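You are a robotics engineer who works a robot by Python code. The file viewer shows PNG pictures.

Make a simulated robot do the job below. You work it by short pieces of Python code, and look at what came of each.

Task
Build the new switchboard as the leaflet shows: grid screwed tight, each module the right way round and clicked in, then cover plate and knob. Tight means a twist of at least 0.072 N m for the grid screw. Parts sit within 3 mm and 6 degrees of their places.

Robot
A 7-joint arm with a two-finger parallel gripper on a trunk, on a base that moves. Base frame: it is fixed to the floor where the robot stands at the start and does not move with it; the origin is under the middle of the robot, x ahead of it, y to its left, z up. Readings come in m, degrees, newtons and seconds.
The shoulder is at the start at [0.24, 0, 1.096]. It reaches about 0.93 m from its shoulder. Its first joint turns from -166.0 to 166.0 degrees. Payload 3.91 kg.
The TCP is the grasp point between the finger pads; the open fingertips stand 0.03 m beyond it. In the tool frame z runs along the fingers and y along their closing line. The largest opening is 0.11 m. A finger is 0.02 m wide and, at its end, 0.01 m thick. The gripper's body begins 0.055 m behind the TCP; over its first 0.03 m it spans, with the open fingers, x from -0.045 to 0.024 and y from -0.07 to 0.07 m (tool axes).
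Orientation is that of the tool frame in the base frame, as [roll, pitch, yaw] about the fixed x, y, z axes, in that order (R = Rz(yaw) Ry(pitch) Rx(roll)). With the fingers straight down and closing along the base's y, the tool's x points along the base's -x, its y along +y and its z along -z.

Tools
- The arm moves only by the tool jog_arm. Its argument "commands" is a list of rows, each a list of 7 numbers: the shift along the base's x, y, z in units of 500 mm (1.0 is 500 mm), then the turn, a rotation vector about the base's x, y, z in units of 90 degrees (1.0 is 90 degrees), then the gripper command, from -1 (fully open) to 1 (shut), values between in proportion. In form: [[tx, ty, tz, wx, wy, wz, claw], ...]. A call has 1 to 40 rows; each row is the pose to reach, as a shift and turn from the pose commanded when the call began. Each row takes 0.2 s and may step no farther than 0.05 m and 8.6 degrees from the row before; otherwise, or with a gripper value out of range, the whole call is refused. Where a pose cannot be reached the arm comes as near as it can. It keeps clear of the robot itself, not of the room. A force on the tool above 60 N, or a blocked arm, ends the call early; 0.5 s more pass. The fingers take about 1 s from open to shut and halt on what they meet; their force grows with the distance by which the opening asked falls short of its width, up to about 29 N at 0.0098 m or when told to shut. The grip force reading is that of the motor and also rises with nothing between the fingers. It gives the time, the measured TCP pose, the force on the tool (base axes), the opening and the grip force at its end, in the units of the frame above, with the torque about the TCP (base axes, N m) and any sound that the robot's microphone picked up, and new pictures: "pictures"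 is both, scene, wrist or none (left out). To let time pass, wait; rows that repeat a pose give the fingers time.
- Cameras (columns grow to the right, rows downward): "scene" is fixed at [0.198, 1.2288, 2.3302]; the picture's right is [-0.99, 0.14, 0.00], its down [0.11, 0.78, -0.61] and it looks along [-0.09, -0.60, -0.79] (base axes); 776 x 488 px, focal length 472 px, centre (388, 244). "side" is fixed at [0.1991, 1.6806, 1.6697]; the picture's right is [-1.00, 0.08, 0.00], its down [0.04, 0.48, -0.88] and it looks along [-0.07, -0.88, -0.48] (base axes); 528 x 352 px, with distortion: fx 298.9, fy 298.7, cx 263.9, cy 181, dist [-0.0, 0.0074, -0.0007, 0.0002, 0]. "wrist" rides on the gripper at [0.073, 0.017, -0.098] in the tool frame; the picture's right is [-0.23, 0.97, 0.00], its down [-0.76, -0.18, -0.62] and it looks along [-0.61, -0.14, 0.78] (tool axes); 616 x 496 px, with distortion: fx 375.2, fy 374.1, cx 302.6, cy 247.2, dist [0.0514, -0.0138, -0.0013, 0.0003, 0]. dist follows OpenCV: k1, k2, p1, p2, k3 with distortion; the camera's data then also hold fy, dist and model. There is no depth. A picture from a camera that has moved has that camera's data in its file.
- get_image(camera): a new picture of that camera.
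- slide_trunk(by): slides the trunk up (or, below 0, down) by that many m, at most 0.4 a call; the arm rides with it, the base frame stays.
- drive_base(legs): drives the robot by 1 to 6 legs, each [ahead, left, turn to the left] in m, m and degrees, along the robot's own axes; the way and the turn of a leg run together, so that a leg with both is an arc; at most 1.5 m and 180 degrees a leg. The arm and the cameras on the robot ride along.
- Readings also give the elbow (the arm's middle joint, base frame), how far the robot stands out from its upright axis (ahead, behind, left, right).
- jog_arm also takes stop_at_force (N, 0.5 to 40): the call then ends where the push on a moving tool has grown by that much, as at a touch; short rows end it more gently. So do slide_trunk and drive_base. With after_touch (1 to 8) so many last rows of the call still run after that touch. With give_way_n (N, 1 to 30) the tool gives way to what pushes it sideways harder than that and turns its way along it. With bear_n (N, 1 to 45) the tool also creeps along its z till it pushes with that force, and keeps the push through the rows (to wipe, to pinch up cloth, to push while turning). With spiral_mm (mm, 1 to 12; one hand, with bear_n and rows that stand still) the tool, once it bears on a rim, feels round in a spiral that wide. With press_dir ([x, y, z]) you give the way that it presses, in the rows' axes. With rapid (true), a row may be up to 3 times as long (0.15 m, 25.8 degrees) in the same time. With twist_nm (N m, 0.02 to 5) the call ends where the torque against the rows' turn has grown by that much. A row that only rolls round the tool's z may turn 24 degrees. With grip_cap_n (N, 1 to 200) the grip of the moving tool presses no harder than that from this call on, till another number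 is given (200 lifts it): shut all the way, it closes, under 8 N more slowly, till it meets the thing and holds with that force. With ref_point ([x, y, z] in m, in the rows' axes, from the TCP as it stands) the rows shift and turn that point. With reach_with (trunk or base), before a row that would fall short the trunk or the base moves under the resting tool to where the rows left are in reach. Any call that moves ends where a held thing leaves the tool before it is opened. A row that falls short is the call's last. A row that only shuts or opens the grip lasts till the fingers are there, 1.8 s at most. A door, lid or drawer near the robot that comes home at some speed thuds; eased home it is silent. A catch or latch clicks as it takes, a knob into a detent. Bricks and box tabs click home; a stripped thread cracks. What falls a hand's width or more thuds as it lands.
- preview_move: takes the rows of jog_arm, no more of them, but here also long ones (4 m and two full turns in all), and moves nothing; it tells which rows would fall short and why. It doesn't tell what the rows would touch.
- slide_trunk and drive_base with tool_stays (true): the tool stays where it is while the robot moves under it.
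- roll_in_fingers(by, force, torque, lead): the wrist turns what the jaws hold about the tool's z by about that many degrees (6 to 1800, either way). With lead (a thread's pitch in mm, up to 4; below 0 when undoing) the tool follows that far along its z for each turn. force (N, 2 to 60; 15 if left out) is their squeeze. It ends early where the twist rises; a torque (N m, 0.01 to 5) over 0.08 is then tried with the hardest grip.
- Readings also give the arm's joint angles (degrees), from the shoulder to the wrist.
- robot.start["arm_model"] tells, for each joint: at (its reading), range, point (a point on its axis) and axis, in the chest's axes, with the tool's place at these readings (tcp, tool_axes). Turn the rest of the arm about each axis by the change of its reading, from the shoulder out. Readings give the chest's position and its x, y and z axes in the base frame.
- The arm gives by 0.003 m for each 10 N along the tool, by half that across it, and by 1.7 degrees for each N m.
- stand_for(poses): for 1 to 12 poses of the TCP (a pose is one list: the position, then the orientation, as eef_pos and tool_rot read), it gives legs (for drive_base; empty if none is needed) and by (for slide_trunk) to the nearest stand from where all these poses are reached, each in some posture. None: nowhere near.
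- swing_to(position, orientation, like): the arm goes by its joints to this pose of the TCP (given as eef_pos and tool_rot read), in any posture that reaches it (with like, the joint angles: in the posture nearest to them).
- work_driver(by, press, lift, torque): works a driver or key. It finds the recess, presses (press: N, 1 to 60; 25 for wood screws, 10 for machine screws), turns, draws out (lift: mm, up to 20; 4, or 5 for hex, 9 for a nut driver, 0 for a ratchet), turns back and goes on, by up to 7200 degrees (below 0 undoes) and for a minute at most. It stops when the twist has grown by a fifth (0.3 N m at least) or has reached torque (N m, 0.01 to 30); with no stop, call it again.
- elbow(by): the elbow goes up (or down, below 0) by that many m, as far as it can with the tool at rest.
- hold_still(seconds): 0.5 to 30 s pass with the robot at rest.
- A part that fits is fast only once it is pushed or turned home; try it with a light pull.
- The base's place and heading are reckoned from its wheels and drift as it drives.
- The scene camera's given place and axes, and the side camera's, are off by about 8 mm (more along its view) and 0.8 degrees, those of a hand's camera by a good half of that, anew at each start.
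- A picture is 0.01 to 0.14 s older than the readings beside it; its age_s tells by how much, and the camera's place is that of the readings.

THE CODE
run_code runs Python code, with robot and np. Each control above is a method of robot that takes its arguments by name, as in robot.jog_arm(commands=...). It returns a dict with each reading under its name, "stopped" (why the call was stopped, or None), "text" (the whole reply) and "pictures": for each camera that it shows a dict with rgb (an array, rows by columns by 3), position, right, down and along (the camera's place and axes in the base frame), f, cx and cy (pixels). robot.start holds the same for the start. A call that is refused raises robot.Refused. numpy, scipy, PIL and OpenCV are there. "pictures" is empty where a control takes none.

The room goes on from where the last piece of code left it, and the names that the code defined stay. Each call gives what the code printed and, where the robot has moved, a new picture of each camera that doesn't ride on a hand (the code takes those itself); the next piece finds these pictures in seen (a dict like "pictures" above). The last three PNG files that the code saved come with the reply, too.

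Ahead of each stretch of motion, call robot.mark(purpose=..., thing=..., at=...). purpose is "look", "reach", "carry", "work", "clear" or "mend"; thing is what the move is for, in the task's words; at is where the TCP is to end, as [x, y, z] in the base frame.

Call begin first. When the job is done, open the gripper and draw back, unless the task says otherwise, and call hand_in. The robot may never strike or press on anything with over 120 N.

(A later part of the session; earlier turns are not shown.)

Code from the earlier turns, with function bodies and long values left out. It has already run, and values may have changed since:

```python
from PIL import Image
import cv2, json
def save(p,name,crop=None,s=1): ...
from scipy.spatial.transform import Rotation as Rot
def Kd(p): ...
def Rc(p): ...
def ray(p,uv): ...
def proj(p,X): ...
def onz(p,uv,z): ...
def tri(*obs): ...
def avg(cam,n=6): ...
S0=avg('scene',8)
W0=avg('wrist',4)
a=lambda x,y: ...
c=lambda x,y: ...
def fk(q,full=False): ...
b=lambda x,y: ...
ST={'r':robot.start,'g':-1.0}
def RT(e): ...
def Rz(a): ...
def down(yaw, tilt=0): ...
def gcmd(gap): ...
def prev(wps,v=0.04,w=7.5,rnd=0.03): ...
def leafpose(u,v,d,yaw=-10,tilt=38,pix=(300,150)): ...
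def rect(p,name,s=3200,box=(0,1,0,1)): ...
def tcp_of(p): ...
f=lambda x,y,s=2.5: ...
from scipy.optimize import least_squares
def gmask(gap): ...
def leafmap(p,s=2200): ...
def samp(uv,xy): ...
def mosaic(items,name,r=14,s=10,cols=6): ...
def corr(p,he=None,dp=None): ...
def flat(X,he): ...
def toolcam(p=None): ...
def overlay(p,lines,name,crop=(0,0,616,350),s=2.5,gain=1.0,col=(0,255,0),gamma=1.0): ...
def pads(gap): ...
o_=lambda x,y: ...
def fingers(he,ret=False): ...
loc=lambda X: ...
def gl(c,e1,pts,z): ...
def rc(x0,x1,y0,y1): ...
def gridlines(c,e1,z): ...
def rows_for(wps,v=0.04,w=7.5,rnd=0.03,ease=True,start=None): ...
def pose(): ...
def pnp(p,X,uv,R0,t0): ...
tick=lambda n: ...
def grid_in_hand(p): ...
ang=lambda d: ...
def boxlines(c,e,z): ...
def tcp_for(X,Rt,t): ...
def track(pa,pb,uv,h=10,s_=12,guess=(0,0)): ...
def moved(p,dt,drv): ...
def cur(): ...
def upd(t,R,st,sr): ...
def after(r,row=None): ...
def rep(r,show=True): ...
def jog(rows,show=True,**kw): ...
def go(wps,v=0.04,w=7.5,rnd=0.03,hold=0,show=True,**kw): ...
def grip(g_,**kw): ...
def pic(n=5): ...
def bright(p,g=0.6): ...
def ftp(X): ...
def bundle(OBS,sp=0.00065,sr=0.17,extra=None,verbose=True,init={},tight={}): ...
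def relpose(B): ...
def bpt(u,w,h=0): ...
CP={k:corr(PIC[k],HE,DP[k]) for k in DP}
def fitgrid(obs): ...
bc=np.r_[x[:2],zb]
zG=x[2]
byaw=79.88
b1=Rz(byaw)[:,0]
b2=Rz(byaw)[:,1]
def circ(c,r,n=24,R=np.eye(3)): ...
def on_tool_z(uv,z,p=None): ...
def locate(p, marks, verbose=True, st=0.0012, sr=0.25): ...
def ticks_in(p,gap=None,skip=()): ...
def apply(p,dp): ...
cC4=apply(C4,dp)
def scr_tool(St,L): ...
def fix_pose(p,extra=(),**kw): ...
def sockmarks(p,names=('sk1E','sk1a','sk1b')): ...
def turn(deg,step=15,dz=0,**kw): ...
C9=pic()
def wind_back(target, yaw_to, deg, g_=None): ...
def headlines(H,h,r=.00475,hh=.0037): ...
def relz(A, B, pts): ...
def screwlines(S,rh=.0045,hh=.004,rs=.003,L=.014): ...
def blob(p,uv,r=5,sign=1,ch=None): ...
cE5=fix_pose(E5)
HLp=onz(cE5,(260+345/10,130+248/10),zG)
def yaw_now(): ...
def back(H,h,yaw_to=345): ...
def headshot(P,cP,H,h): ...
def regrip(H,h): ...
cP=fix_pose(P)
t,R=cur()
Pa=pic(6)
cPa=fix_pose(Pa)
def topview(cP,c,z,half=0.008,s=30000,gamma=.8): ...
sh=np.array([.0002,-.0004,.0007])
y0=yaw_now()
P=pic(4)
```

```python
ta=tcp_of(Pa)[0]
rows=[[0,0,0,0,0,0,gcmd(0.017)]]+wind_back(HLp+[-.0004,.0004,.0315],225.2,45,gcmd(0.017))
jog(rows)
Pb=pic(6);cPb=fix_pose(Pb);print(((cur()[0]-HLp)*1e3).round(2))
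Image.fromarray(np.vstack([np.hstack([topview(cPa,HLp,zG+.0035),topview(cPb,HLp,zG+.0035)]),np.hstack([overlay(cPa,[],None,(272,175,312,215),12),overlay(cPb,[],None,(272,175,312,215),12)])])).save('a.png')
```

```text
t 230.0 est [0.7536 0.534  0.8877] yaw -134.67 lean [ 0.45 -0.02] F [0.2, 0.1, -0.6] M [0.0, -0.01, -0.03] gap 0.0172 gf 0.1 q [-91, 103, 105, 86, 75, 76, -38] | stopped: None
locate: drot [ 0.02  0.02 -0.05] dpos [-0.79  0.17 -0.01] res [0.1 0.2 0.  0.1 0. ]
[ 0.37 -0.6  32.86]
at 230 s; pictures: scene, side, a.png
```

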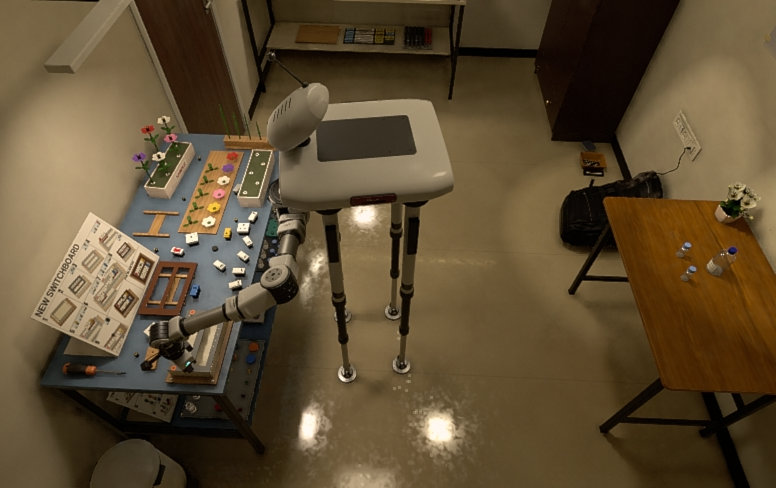

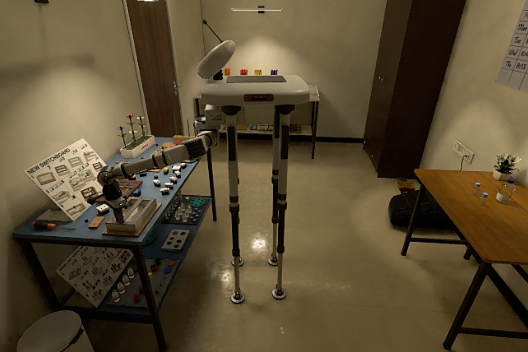

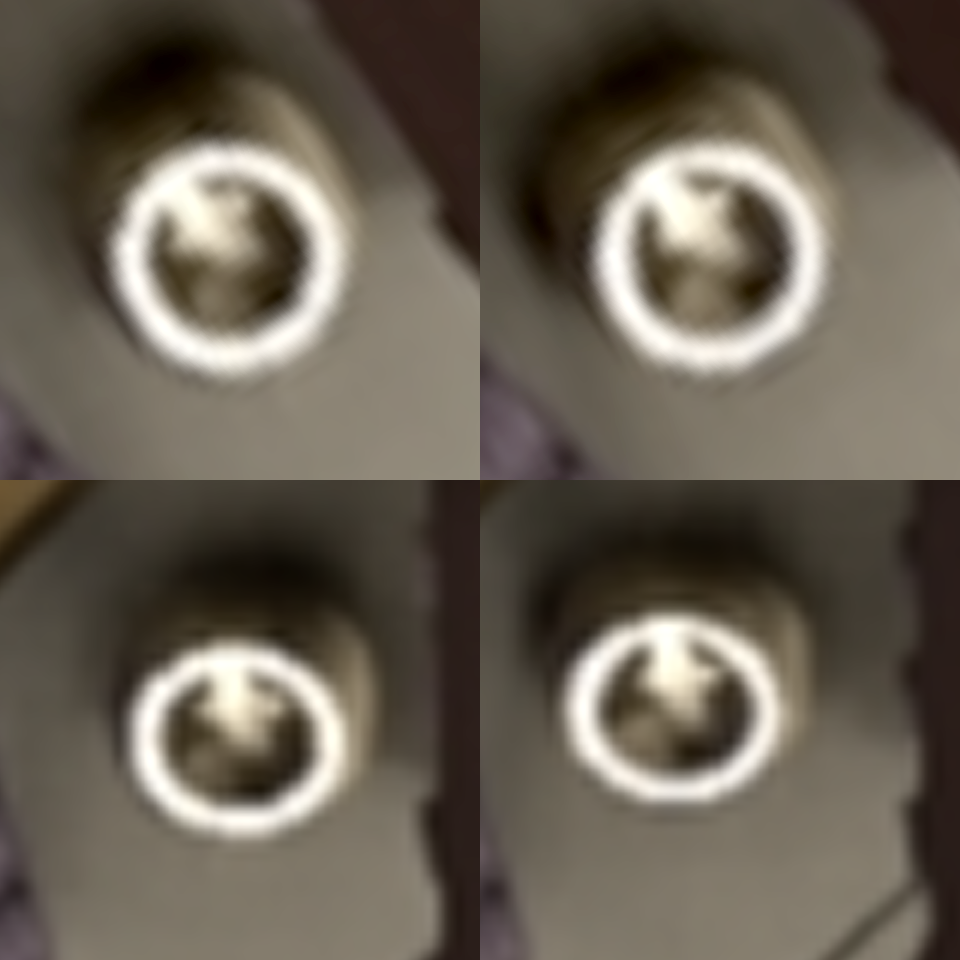

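```python
t,R=cur();go([(HLp+[-.0003,0,.0318],down(225.2))],v=0.003,rnd=0.0003)
Pc=pic(4);fix_pose(Pc);print(((cur()[0]-HLp)*1e3).round(2))
r=robot.roll_in_fingers(by=40,force=60,torque=0.1,lead=0.8)
after(r);rep(r);ST['g']=gcmd(r['finger_gap'])
Pd=pic(6);cPd=fix_pose(Pd);print(((cur()[0]-HLp)*1e3).round(2))
Image.fromarray(np.vstack([np.hstack([topview(cPb,HLp,zG+.0035),topview(cPd,HLp,zG+.0035)]),np.hstack([overlay(cPb,[],None,(272,175,312,215),12),overlay(cPd,[],None,(272,175,312,215),12)])])).save('a.png')
```

```text
t 230.4 est [0.7522 0.5353 0.8867] yaw -134.80 lean [-0.07  0.01] F [-0.1, -0.3, 0.8] M [-0.01, 0.01, 0.0] gap 0.0172 gf 0.1 q [-90, 103, 105, 86, 75, 77, -37] | stopped: None
locate: drot [0.04 0.   0.08] dpos [-0.04 -0.09 -0.14] res [0.1 0.  0.1 0.1 0. ]
[-0.25  0.39 31.73]
t 242.7 est [0.7525 0.5353 0.887 ] yaw -170.01 lean [-0.07 -0.07] F [-0.1, -0.5, 0.2] M [-0.02, -0.01, 0.03] gap 0.0146 gf 0.1 q [-91, 102, 103, 86, 77, 78, -3] | stopped: the twist at the wrist rose to the torque asked for
   > mean force: [-0.05, 0.05, 0.1]
   > fingers rolled: 22.0
   > strokes: 2
   > stopped: the twist at the wrist rose to the torque asked for
locate: drot [0.05 0.01 0.02] dpos [-0.26 -0.2  -0.39] res [0.  0.  0.1 0. ]
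[-0.21  0.3  31.76]
at 243 s; pictures: scene, side, a.png
```

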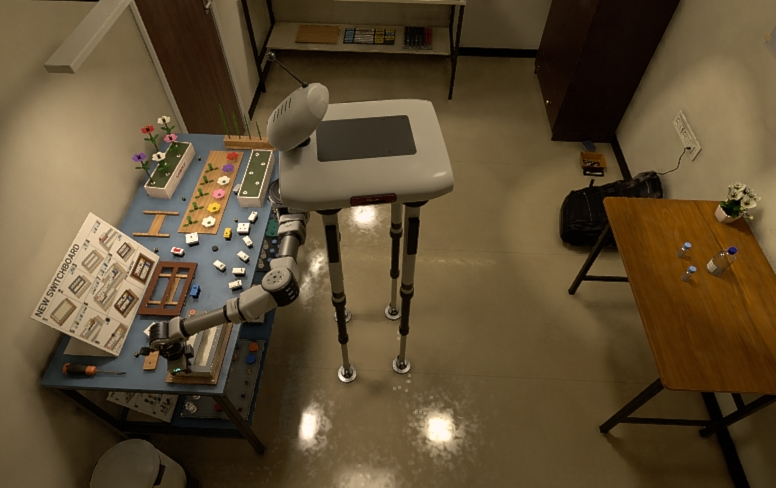

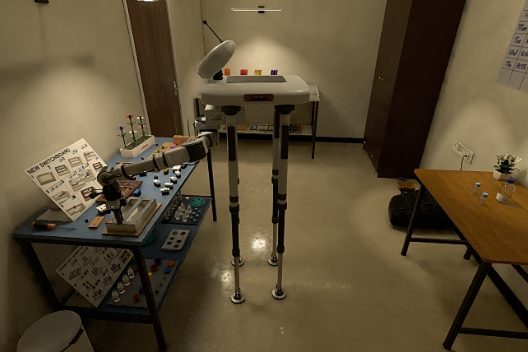

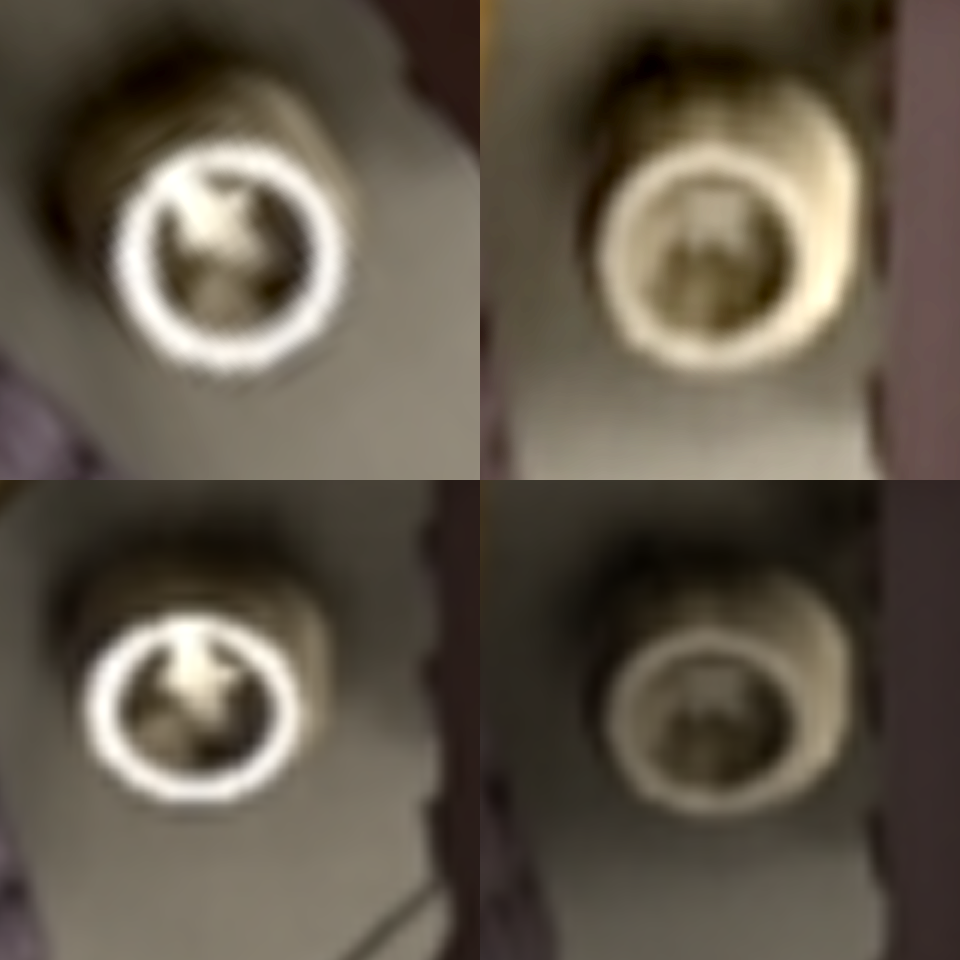

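```python
def box_edges(x0,x1,y0,y1,z0,z1,bottom=True):
    # edges with the outward normals of their two faces
    E=[]
    nx=np.array([1.,0,0]);ny=np.array([0,1.,0]);nz=np.array([0,0,1.])
    for z,sz in((z1,1),(z0,-1)):
        for y,sy in((y0,-1),(y1,1)): E.append((np.array([x0,y,z]),np.array([x1,y,z]),sy*ny,sz*nz))
        for x,sx in((x0,-1),(x1,1)): E.append((np.array([x,y0,z]),np.array([x,y1,z]),sx*nx,sz*nz))
    for x,sx in((x0,-1),(x1,1)):
        for y,sy in((y0,-1),(y1,1)): E.append((np.array([x,y,z0]),np.array([x,y,z1]),sx*nx,sy*ny))
    return E
def hits(o,P,lo,hi):
    d=P-o
    with np.errstate(divide='ignore',invalid='ignore'):
        t0=(np.array(lo)-o)/d;t1=(np.array(hi)-o)/d
    a_=np.minimum(t0,t1).max(1);b_=np.maximum(t0,t1).min(1);return (a_<b_)&(a_<0.995)&(b_>0)
def finger_hidden(cp,X,gap,pad=0.0012):
    Rcam=Rc(cp);q=toolcam();Xt=((X-cp['position'])@Rcam)@Rc(q).T+q['position'];o=q['position'];h=np.zeros(len(X),bool)
    for s in(-1,1):
        for (xa,th,z0,z1) in((.010,.011,.012,.030),(.0115,.018,-.06,.013)):
            ya,yb=sorted((s*(gap/2+.0008-pad),s*(gap/2+th+pad)))
            h|=hits(o,Xt,(-xa-pad,ya,z0),(xa+pad,yb,z1+pad))
    uv=proj(cp,X);h|=(uv[:,1]>342-uv[:,0]*0.153-4)|(uv[:,0]<4)|(uv[:,0]>611)|(uv[:,1]<4)
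    return h
MD=dict(L=.045,W=.0224,F=.010,bL=.040,bW=.0205,bH=.022)
def mod_boxes(n,M=None):
    M=M or MD;e=(n-1)*.02263
    return [(-M['L']/2,M['L']/2,-(M['W']+e)/2,(M['W']+e)/2,0,M['F']),(-M['bL']/2,M['bL']/2,-(M['bW']+e)/2,(M['bW']+e)/2,-M['bH'],0)]
def samples(cp,boxes,R,t,gap,step=0.0015,occl=()):
    o=(cp['position']-t)@R;P=[];D=[];ID=[]
    for bi,bx in enumerate(boxes):
        for ei,(A,B,n1,n2) in enumerate(box_edges(*bx)):
            v=o-(A+B)/2;v/=np.linalg.norm(v);c1,c2=v@n1,v@n2
            if max(c1,c2)<0.08: continue
            if bi==1 and ei<4: continue
            Ln_=np.linalg.norm(B-A);n=max(int(Ln_/step),2);s=np.linspace(0.002/Ln_,1-0.002/Ln_,n)
            p=A+s[:,None]*(B-A);keep=np.ones(n,bool)
            for bj,by in enumerate(boxes):
                if bj!=bi: keep&=~hits(o,p,np.array(by[0::2])-.0012,np.array(by[1::2])+.0012)
            P.append(p[keep]);D.append(np.tile((B-A)/Ln_,(keep.sum(),1)));ID+=[(bi,ei)]*int(keep.sum())
    P=np.vstack(P);D=np.vstack(D);X=P@R.T+t;k=~finger_hidden(cp,X,gap)
    for fn in occl: k&=~fn(cp,X)
    return P[k],D[k],[i for i,kk in zip(ID,k) if kk]
def lab(p):
    if 'lab' not in p or p.get('_id')!=id(p['rgb']):
        p['lab']=cv2.GaussianBlur(cv2.cvtColor(p['rgb'].astype(np.float32)/255,cv2.COLOR_RGB2Lab),(0,0),0.6)*np.array([1,1.5,1.5],np.float32);p['_id']=id(p['rgb'])
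    return p['lab']
def search(cp,X,Dw,k):
    uv=proj(cp,X);tg=proj(cp,X+Dw*0.001)-uv;tg/=np.linalg.norm(tg,axis=1)[:,None];nr=np.c_[-tg[:,1],tg[:,0]]
    s=np.arange(-k-1,k+1.01,0.25);Lb=lab(cp);prof=0
    for o_ in(-1,0,1):
        q=uv[:,None]+nr[:,None]*s[None,:,None]+tg[:,None]*o_
        prof=prof+cv2.remap(Lb,q[...,0].astype(np.float32),q[...,1].astype(np.float32),cv2.INTER_CUBIC,borderMode=cv2.BORDER_REPLICATE)/3
    G=np.linalg.norm(prof[:,4:]-prof[:,:-4],axis=2);ss=s[2:-2]
    pk=np.zeros_like(G,bool);pk[:,1:-1]=(G[:,1:-1]>=G[:,:-2])&(G[:,1:-1]>G[:,2:])
    sc=np.where(pk,np.minimum(G,12)*np.exp(-(ss/(1.1*k))**2),0);j=sc.argmax(1);i=np.arange(len(j));ok=(sc[i,j]>0)&(G[i,j]>2.2)
    j=np.clip(j,1,G.shape[1]-2);den=G[i,j-1]-2*G[i,j]+G[i,j+1];off=ss[j]+0.25*np.where(den<0,.5*(G[i,j-1]-G[i,j+1])/np.where(den<0,den,1),0)
    return uv+nr*off[:,None],nr,ok,G[i,j]
def fit_box(cp,boxes,R,t,gap,sig=(.1,.1,10,.004,.004,.0003),ks=(7,4,2.5,2),occl=(),verbose=True):
    # sig: priors on (rx,ry,rz in degrees, x,y,z in m), in the camera data's frame axes
    R0,t0=R.copy(),np.array(t,float);x=np.zeros(6);sg=np.r_[np.radians(sig[:3]),sig[3:]]
    ps=lambda x:(Rot.from_rotvec(x[:3]).as_matrix()@R0,t0+x[3:])
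    for k in ks:
        R,t=ps(x);P,D,ID=samples(cp,boxes,R,t,gap,occl=occl);tg,nr,ok,G=search(cp,P@R.T+t,D@R.T,k)
        P,tg,nr,w=P[ok],tg[ok],nr[ok],np.minimum(G[ok],10)/10;ID=[i for i,o_ in zip(ID,ok) if o_];c_=max(k/5,0.5)
        def raw(x):
            R,t=ps(x);return ((proj(cp,P@R.T+t)-tg)*nr).sum(1)
        def res(x):
            e=raw(x)/c_;return np.r_[np.sign(e)*np.sqrt(np.log1p(e*e))*w*0.6,x/sg]
        x=least_squares(res,x,x_scale=1e-3).x
    R,t=ps(x);e=raw(x);info={}
    for i,ee in zip(ID,e): info.setdefault(i,[]).append(ee)
    q=float((np.abs(e)<0.8).mean())
    if verbose: print(' fit: n %d inl %.2f'%(len(e),q),'d',(x[3:]*1e3).round(2),'rot',np.degrees(x[:3]).round(2))
    return R,t,dict(q=q,n=len(e),edges={i:round(float(np.median(v)),1) for i,v in info.items()})
def box_lines(boxes,R,t,cp=None):
    out=[]
    for bi,bx in enumerate(boxes):
        for ei,(A,B,n1,n2) in enumerate(box_edges(*bx)):
            if cp is not None:
                v=(cp['position']-t)@R-(A+B)/2
                if max(v@n1,v@n2)<=0 or (bi==1 and ei<4): continue
            out.append([R@A+t,R@B+t])
    return out
def show_mod(cp,boxes,R,t,half=55,s=4,gamma=.85,extra=[]):
    u=proj(cp,t);x0,y0=int(u[0]-half),int(u[1]-half)
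    arrow=([t+R@[0.012,0,MD['F']],t+R@[0.02,0,MD['F']]],(255,0,255))
    return overlay(cp,box_lines(boxes,R,t,cp)+[arrow]+extra,None,(x0,y0,x0+2*half,y0+2*half),s,gamma=gamma)
zT=0.7995;zF=0.8222
def from_ends(cp,ua,ub,z=zF+.010):
    # ua: middle of the module's lower end, ub: of its upper end (top face)
    A,B=onz(cp,ua,z),onz(cp,ub,z);return Rz(ang(B-A)),np.r_[((A+B)/2)[:2],zF]
cG1=CP['G1'];cB8=CP['B8'];cC9=corr(C9);cM1=CP['M1']
tests=[('red',cG1,1,from_ends(cG1,f(1212,238),f(1338,70)),.11),('sock',cB8,2,from_ends(cB8,f(1385,203),f(1287,373)),.04),('blue',cC9,1,from_ends(cC9,f(287,640),f(70,600)),.008),('swA',cC4,1,from_ends(cC4,f(93,496),f(280,545)),.008),('reg',CP['G5'],2,from_ends(CP['G5'],f(1060,448,2),f(1218,380,2)),.02),('swF',cM1,1,from_ends(cM1,f(1404,594),f(1282,590)),.02)]
ims=[]
for nm,cp,n,(R,t),gap in tests:
    R,t,inf=fit_box(cp,mod_boxes(n),R,t,gap);print(nm,t,ang(R[:,0]).round(1),inf['edges']);ims.append(show_mod(cp,mod_boxes(n),R,t,65,4))
Image.fromarray(np.vstack([np.hstack(ims[:3]),np.hstack(ims[3:])])).save('a.png')
```

```text
fit: n 178 inl 0.81 d [ 0.63  0.38 -0.34] rot [ 0.04 -0.02  1.87]
red [0.8663 0.0185 0.8219] 159.2 {(0, 0): 0.3, (0, 1): -0.0, (0, 2): -0.7, (0, 3): 0.1, (0, 5): 0.0, (0, 9): 1.0, (0, 11): -0.5, (1, 5): -0.5, (1, 9): 1.7, (1, 11): -1.4}
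 fit: n 237 inl 0.81 d [-0.06 -0.73 -0.5 ] rot [ 0.04  0.02 -1.66]
sock [0.9022 0.3634 0.8217] -132.5 {(0, 0): 0.3, (0, 1): -0.4, (0, 2): -0.5, (0, 3): 0.9, (0, 4): 0.0, (0, 6): 0.1, (0, 8): 1.4, (0, 9): -0.9, (0, 10): 1.9, (1, 4): 0.1, (1, 6): -1.1, (1, 8): -0.3, (1, 10): 2.4}
 fit: n 186 inl 0.81 d [ 0.81 -0.71 -0.35] rot [ 0.01 -0.   -0.95]
blue [0.7776 0.2111 0.8218] -101.3 {(0, 0): 0.2, (0, 1): -0.2, (0, 2): -0.3, (0, 3): 1.3, (0, 4): -0.2, (0, 6): 0.2, (0, 8): 1.0, (0, 9): -0.3, (0, 10): 2.5, (1, 4): 0.3, (1, 6): -0.8, (1, 9): -1.4}
 fit: n 175 inl 0.68 d [ 0.47 -1.23 -0.12] rot [ 0.   -0.01 -2.39]
swA [0.6306 0.2052 0.8221] 13.1 {(0, 0): 0.2, (0, 1): -0.1, (0, 2): 0.0, (0, 3): 1.5, (0, 5): 0.2, (0, 7): 1.4, (0, 9): 0.7, (0, 10): -2.3, (0, 11): 0.7, (1, 5): -0.0, (1, 7): 2.1, (1, 9): 1.3, (1, 11): 0.3}
 fit: n 224 inl 0.80 d [-0.3   1.59 -0.54] rot [0.02 0.01 1.95]
reg [ 0.8165 -0.0406  0.8217] -168.0 {(0, 0): 0.3, (0, 1): 0.1, (0, 2): -0.1, (0, 3): 1.1, (0, 5): 0.0, (0, 6): -0.1, (0, 8): 1.4, (0, 9): -1.1, (0, 11): -1.5, (1, 5): -0.5, (1, 6): 1.9, (1, 9): 0.5, (1, 11): -2.5}
 fit: n 214 inl 0.75 d [-0.94 -0.47 -0.2 ] rot [ 0.03  0.04 -2.22]
swF [ 0.58   -0.1273  0.822 ] 64.2 {(0, 0): -0.2, (0, 1): -0.1, (0, 2): -0.2, (0, 3): -0.1, (0, 4): -0.0, (0, 7): 0.2, (0, 8): -0.6, (0, 10): -1.1, (0, 11): 1.1, (1, 4): 0.4, (1, 7): 1.2, (1, 8): -1.2, (1, 10): 1.5, (1, 11): 1.6}
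at 243 s; pictures: a.png
```

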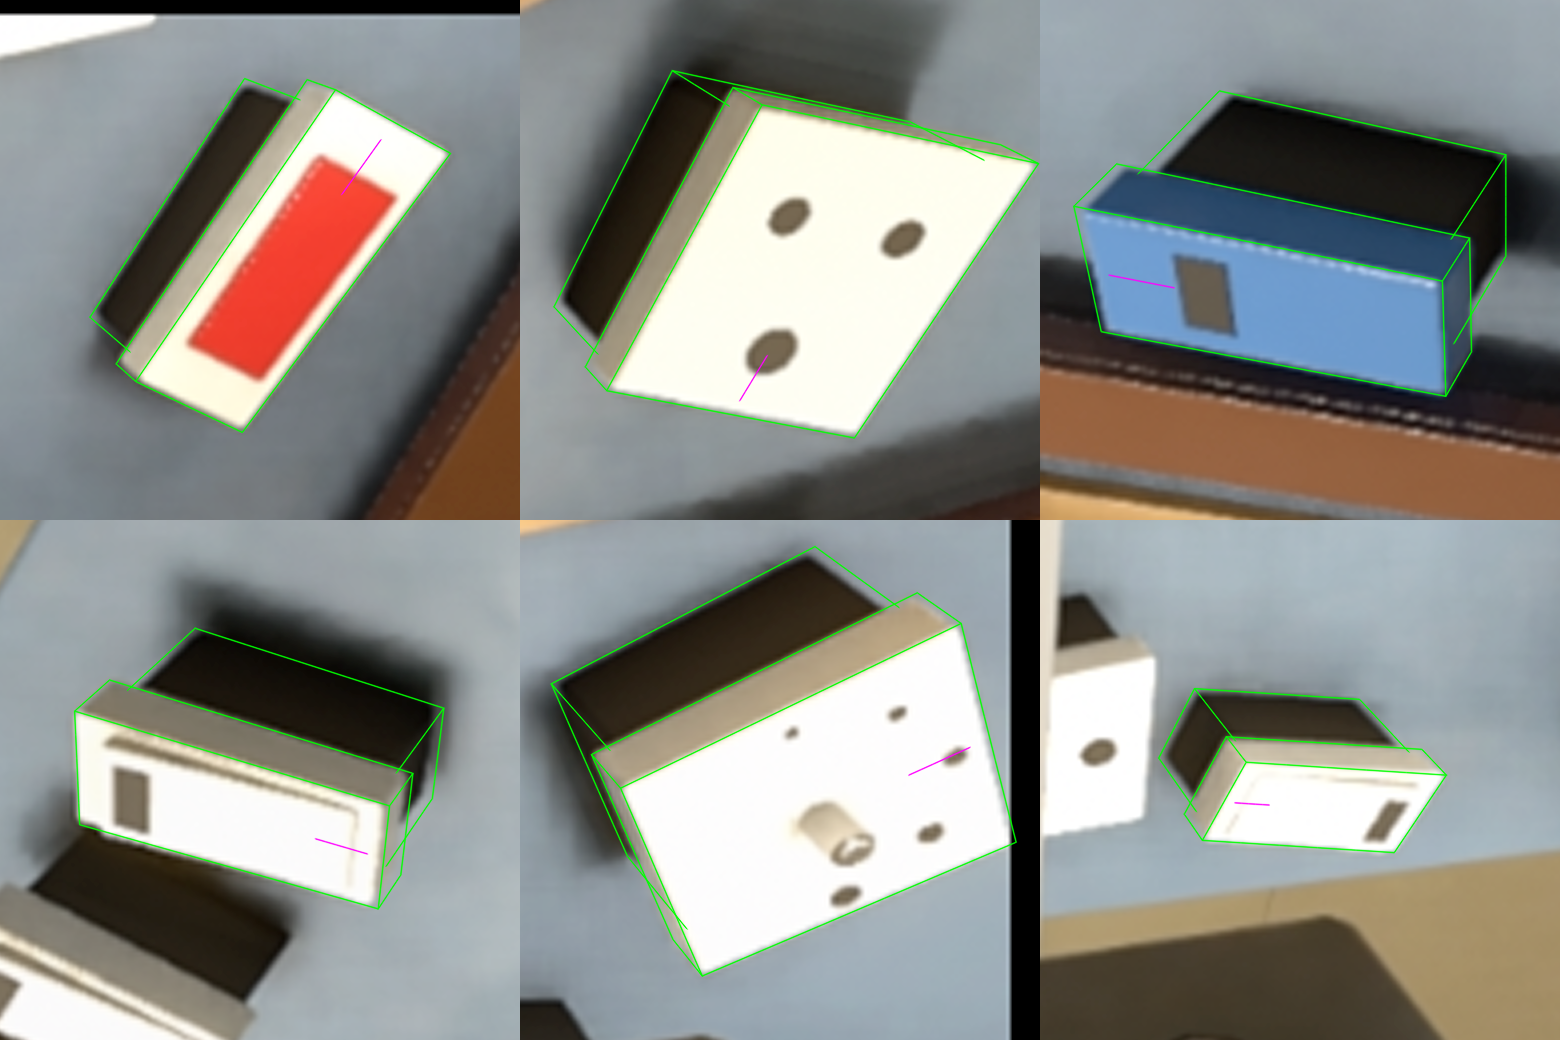

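```python
MD.update(L=.0444,bL=.0385)
for it in range(2):
    data=[]
    for nm,cp,n,(R,t),gap in tests[:5]:
        R,t,inf=fit_box(cp,mod_boxes(n),R,t,gap,sig=(.1,.1,10,.004,.004,.0006),verbose=False)
        bx=mod_boxes(n);P,D,ID=samples(cp,bx,R,t,gap);tg,nr,ok,G=search(cp,P@R.T+t,D@R.T,2.5)
        data.append((cp,n,R,t,P[ok],[i for i,o_ in zip(ID,ok) if o_],tg[ok],nr[ok],bx))
    keys=list(MD)
    def res(x):
        M={k:MD[k]+x[i] for i,k in enumerate(keys)};r=[]
        for j,(cp,n,R,t,P,ID,tg,nr,bx) in enumerate(data):
            nb=mod_boxes(n,M);Q=P.copy()
            for bi in(0,1):
                m=np.array([i[0]==bi for i in ID]);lo,hi=np.array(bx[bi][0::2]),np.array(bx[bi][1::2]);l2,h2=np.array(nb[bi][0::2]),np.array(nb[bi][1::2])
                Q[m]=l2+(P[m]-lo)/(hi-lo)*(h2-l2)
            d=x[6+4*j:10+4*j];e=((proj(cp,Q@(Rz(np.degrees(d[3]))@R).T+t+d[:3])-tg)*nr).sum(1)/.4
            r+=[np.sign(e)*np.sqrt(np.log1p(e*e))*.5,[(t[2]+d[2]+M['F']-.8318)/.0004,(t[2]+d[2]-M['bH']-.7995)/.0006]]
        return np.concatenate(r)
    s=least_squares(res,np.zeros(26),x_scale=1e-3)
    for i,k in enumerate(keys): MD[k]+=s.x[i]
    print({k:round(v*1e3,2) for k,v in MD.items()},[round(d[3][2]+s.x[8+4*j],4) for j,d in enumerate(data)])
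zF=0.8318-MD['F']
for nm,cp,pts in(('C9',cC9,[(912,184),(827,439),(855,556)]),('Pa',cPa,[(1025,306),(748,558)]),('E5',cE5,[(632,90),(767,304),(826,398),(918,540)])):
    for uv in pts:
        X=onz(cp,f(*uv),zG)-bc;print(nm,round(X@b1*1e3,1),round(X@b2*1e3,1),end=' | ')
print()
cW1=CP['W1'];cW0=corr(W0)
MODS={}
def add(nm,cp,n,ua,ub,gap):
    R,t=from_ends(cp,ua,ub);t[2]=zF;R,t,inf=fit_box(cp,mod_boxes(n),R,t,gap,verbose=False);MODS[nm]=(t,ang(R[:,0]),n);print(nm,t,round(ang(R[:,0]),1),round(inf['q'],2));return show_mod(cp,mod_boxes(n),R,t,45,4)
ims=[add('red',cG1,1,f(1338,70),f(1212,238),.11),add('sk1',cB8,2,f(1385,203),f(1287,373),.04),add('blue',cC9,1,f(287,640),f(70,600),.008),add('swA',cC4,1,f(93,496),f(280,545),.008),
add('reg',CP['G5'],2,f(1060,448,2),f(1218,380,2),.02),add('swF',cM1,1,f(1404,594),f(1282,590),.02),add('swB',cW1,1,f(225,325,2),f(259,398,2),.11),add('swC',cW1,1,f(110,330,2),f(101,394,2),.11),
add('swE',cM1,1,f(945,690),f(1030,622),.02),add('swD',cW0,1,f(500,590,2),f(480,624,2),.11)]
ims+=[np.zeros_like(ims[0])]*2
Image.fromarray(np.vstack([np.hstack(ims[i:i+4]) for i in(0,4,8)])).save('a.png')
SC=avg('scene',8)
# correct the scene camera by known points
for nm,uv in(('yellow',b(752,365)),('sk2',b(865,325)),('swD',b(697,590)),('grey',b(820,55)),('red',b(402,490)),('swF',b(930,250)),('swB',b(830,632))): print(nm,onz(S0,uv,.832))
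save(SC,'b.png',(200,170,275,300),9)
```

```text
{'L': np.float64(44.26), 'W': np.float64(22.06), 'F': np.float64(10.27), 'bL': np.float64(38.06), 'bW': np.float64(19.18), 'bH': np.float64(22.19)} [np.float64(0.8217), np.float64(0.8215), np.float64(0.8216), np.float64(0.8214), np.float64(0.8216)]
{'L': np.float64(44.26), 'W': np.float64(22.06), 'F': np.float64(10.26), 'bL': np.float64(38.05), 'bW': np.float64(19.21), 'bH': np.float64(22.18)} [np.float64(0.8217), np.float64(0.8215), np.float64(0.8216), np.float64(0.8214), np.float64(0.8216)]
C9 -90.6 51.0 | C9 -90.1 10.2 | C9 -77.8 -11.3 | Pa 91.3 -51.7 | Pa 91.3 10.0 | E5 90.2 -51.1 | E5 90.2 -11.0 | E5 90.4 10.8 | E5 90.2 50.3 | 
red [0.8661 0.0185 0.8216] -20.9 1.0
sk1 [0.9023 0.3637 0.8215] -132.4 0.94
blue [0.7776 0.2115 0.8216] -101.3 0.93
swA [0.63   0.2049 0.8214] 12.8 0.9
reg [ 0.8168 -0.0407  0.8215] -168.2 0.97
swF [ 0.5798 -0.1275  0.8215] 64.5 0.95
swB [0.6206 0.1446 0.8215] -8.3 0.94
swC [0.6074 0.0752 0.8216] -44.8 0.91
swE [0.5949 0.0022 0.8215] -60.1 0.93
swD [0.6947 0.1084 0.8216] -40.3 0.84
yellow [ 0.6745 -0.0705  0.832 ]
sk2 [ 0.6105 -0.092   0.832 ]
swD [0.6946 0.0888 0.832 ]
grey [ 0.6478 -0.321   0.832 ]
red [ 0.8652 -0.0059  0.832 ]
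swF [ 0.5743 -0.1459  0.832 ]
swB [0.6203 0.1281 0.832 ]
at 243 s; pictures: a.png, b.png
```

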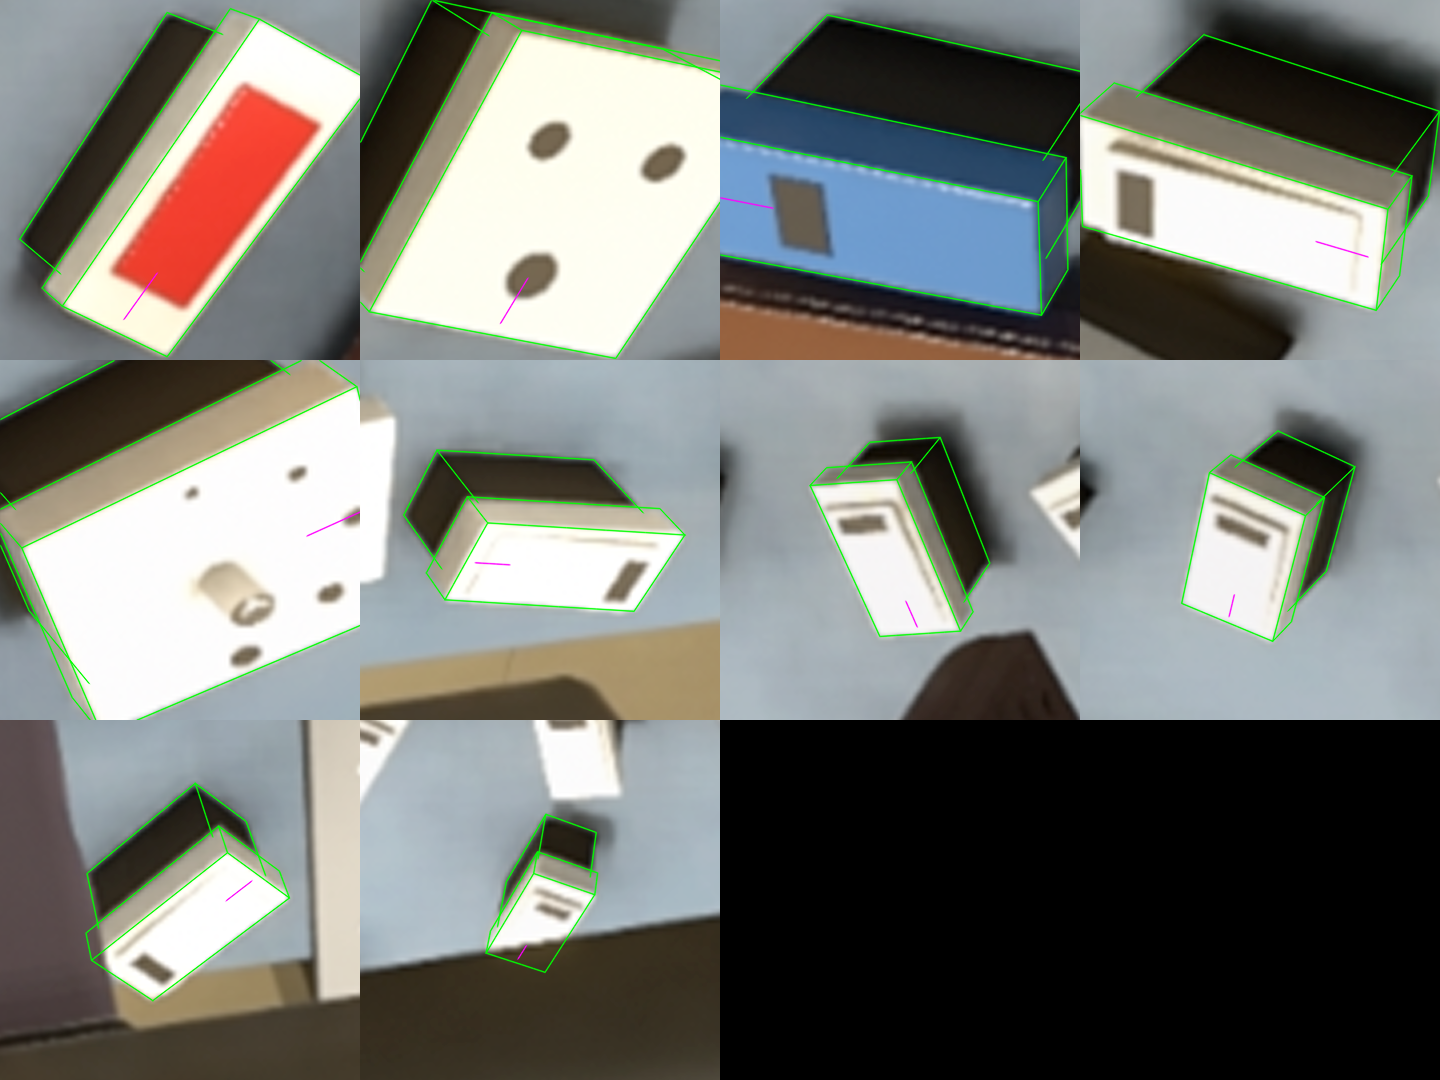

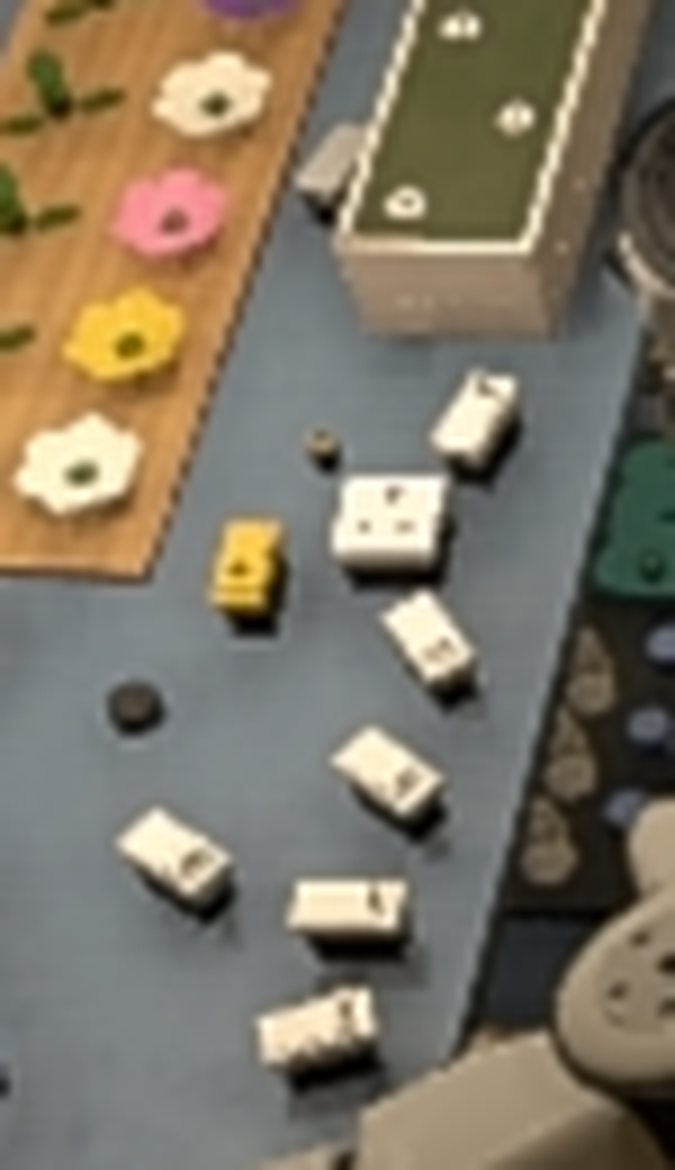

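```python
MODS['yellow']=(np.array([0.677,-0.051,zF]),-100,1);MODS['sk2']=(np.array([0.614,-0.074,zF]),-100,2);MODS['grey']=(np.array([0.652,-0.305,zF]),60,1)
WR=30.9
def slot(row,i,n=1): return bpt(90.52-22.63*(i+n/2),-WR if row==0 else WR)
UP=byaw-90
def rectpts(t,a_,x0,x1,y0,y1):
    xs,ys=np.meshgrid(np.linspace(x0,x1,25),np.linspace(y0,y1,25));return (np.c_[xs.ravel(),ys.ravel(),0*xs.ravel()]@Rz(a_).T+t)[:,:2]
def clearance(nm,gap=.055):
    t,a_,n=MODS[nm];F=np.vstack([rectpts(t,a_,gap/2,gap/2+.012,-.01,.01),rectpts(t,a_,-gap/2-.012,-gap/2,-.01,.01)]);o={}
    for k,(t2,a2,n2) in MODS.items():
        if k!=nm:
            d=np.linalg.norm(F[:,None]-rectpts(t2,a2,-.0222,.0222,-.0112*n2,.0112*n2)[None],axis=2).min()
            if d<.02: o[k]=round(d*1e3,1)
    return o
for k in MODS: print(k,clearance(k))
GZ=0.0325   # TCP above the flange's underside
def hover_mod(nm,yaw,vias,gap=.056,**kw):
    t,a_,n=MODS[nm];robot.mark(purpose='reach',thing=NAMES[nm],at=(t+[0,0,GZ]).tolist())
    return go(vias+[(t+[0,0,GZ+.05],down(yaw),gcmd(gap)),(t+[0,0,GZ+.022],down(yaw),gcmd(gap))],v=0.042,w=8.2,rnd=0.02,**kw)
NAMES=dict(red='red indicator module',reg='fan regulator module',yellow='yellow bell push module',blue='blue USB module',grey='grey blank module',sk1='socket module',sk2='socket module',**{'sw'+c_:'switch module' for c_ in 'ABCDEF'})
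def see_mod(nm,ks=(9,5,3,2),sig=(.1,.1,8,.005,.005,.0005)):
    t,a_,n=MODS[nm];P=pic(4);cp=corr(P);R,t,inf=fit_box(cp,mod_boxes(n),Rz(a_),np.r_[t[:2],zF],ST['r']['finger_gap'],sig=sig,ks=ks)
    MODS[nm]=(t,ang(R[:,0]),n);tt,Rt_=cur();print(' ',nm,t,'heading %.1f'%ang(R[:,0]),'in tool',(Rt_.T@(t-tt)*1e3).round(2));return show_mod(cp,mod_boxes(n),R,t,95,3),inf
robot.mark(purpose='clear',thing='second grid screw',at=[0.755,0.52,0.93])
t,R=cur()
r=hover_mod('red',249.1,[(t+[0,0,.03],None,gcmd(.056)),([0.775,0.46,0.95],down(200)),([0.85,0.09,0.93],down(243))],twist_nm=0.03)
if r['stopped'] is None:
    im,inf=see_mod('red');Image.fromarray(im).save('a.png')
```

```text
red {}
sk1 {}
blue {}
swA {}
reg {}
swF {'sk2': np.float64(0.1)}
swB {'swD': np.float64(18.9)}
swC {}
swE {'sk2': np.float64(12.8)}
swD {'swB': np.float64(17.6)}
yellow {}
sk2 {'swF': np.float64(0.3), 'swE': np.float64(16.6)}
grey {}
t 246.4 est [0.8665 0.0178 0.8754] yaw -110.90 lean [-0.11  0.28] F [0.4, -0.3, -0.5] M [0.01, -0.02, -0.02] gap 0.0557 gf 0.0 q [-40, 106, 105, 104, 78, 73, -129] | stopped: None
 fit: n 14 inl 0.86 d [ 0.25  0.33 -0.  ] rot [-0.    0.   -2.24]
  red [0.8663 0.0188 0.8215] heading -23.1 in tool [ 0.75 -0.33 53.89]
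at 247 s; pictures: scene, side, a.png
```

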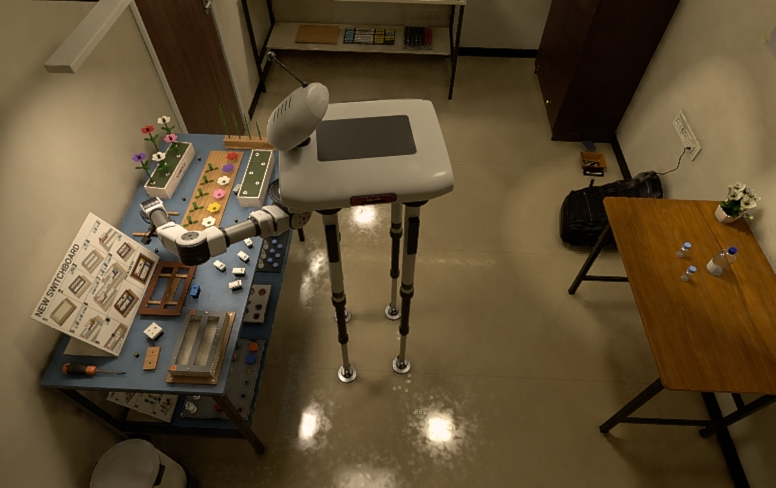

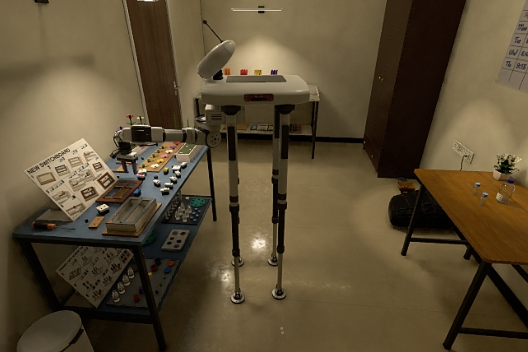

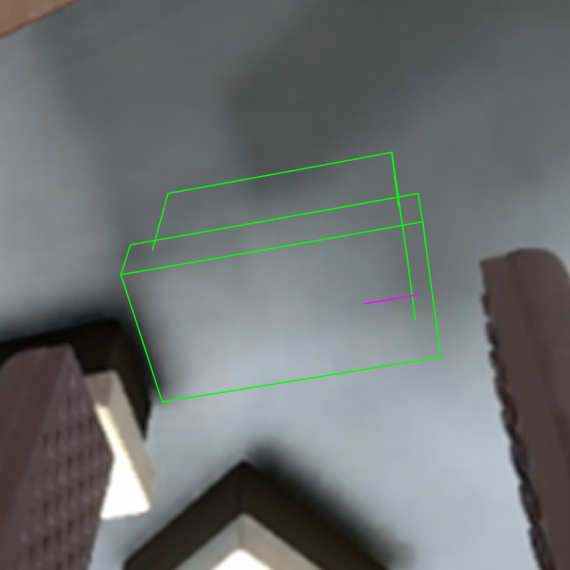

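```python
P=pic(4);overlay(corr(P),box_lines(mod_boxes(1),Rz(-21),np.array([0.8661,0.0185,zF]))+box_lines(mod_boxes(2),Rz(-168.2),MODS['reg'][0]),'a.png')
SC2=avg('scene',6)
Image.fromarray(np.hstack([SC['rgb'][200:300,140:260],SC2['rgb'][200:300,140:260]])).resize((1680,700),Image.LANCZOS).save('b.png')
```

```text
at 247 s; pictures: a.png, b.png
```

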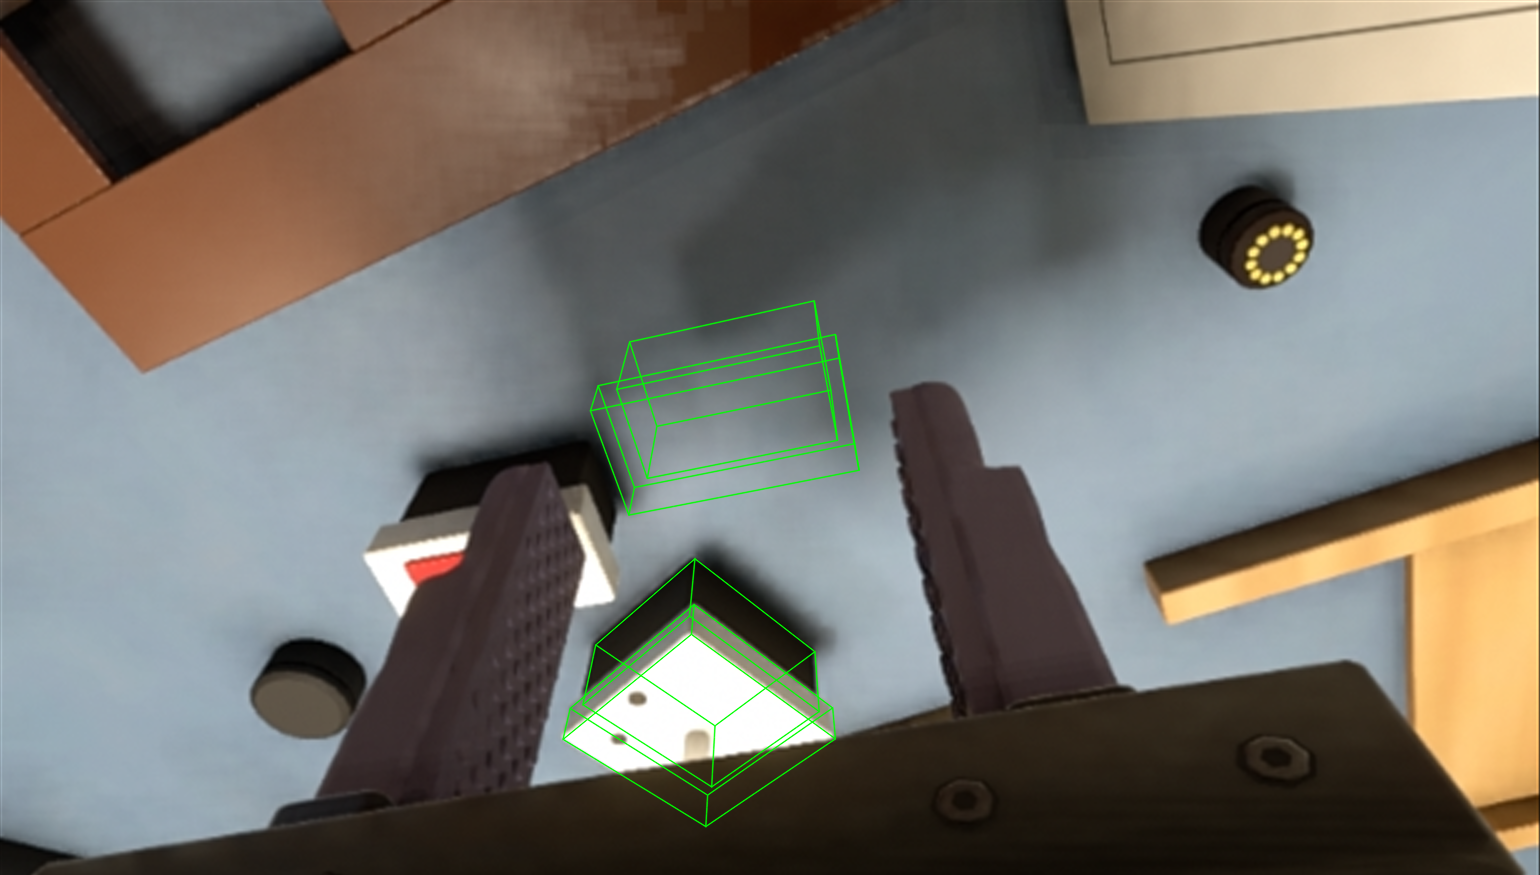

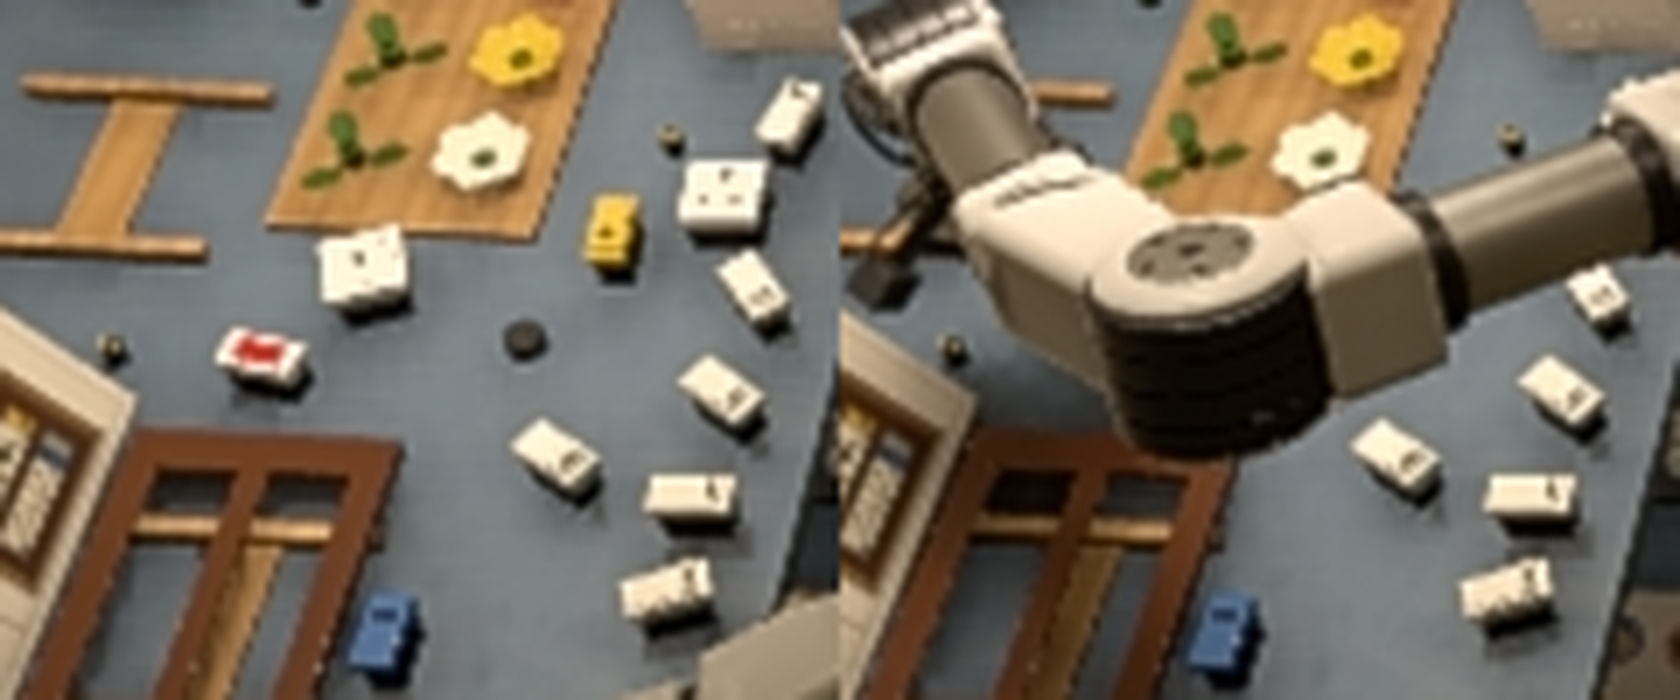

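```python
cp=corr(P);R,t=from_ends(cp,f(383,588),f(598,552));t[2]=zF
R,t,inf=fit_box(cp,mod_boxes(1),R,t,.0557,ks=(9,5,3,2));MODS['red']=(t,ang(R[:,0]),1);print(MODS['red'],clearance('red'))
Image.fromarray(show_mod(cp,mod_boxes(1),R,t,80,5)).save('a.png')
SD=avg('side',6);save(SD,'b.png',(60,130,200,230),8)
```

```text
fit: n 113 inl 0.90 d [-1.05 -1.82  0.07] rot [0.04 0.   1.57]
(array([0.8095, 0.0197, 0.8216]), np.float64(-20.616851138574457), 1) {'reg': np.float64(13.2)}
at 247 s; pictures: a.png, b.png
```

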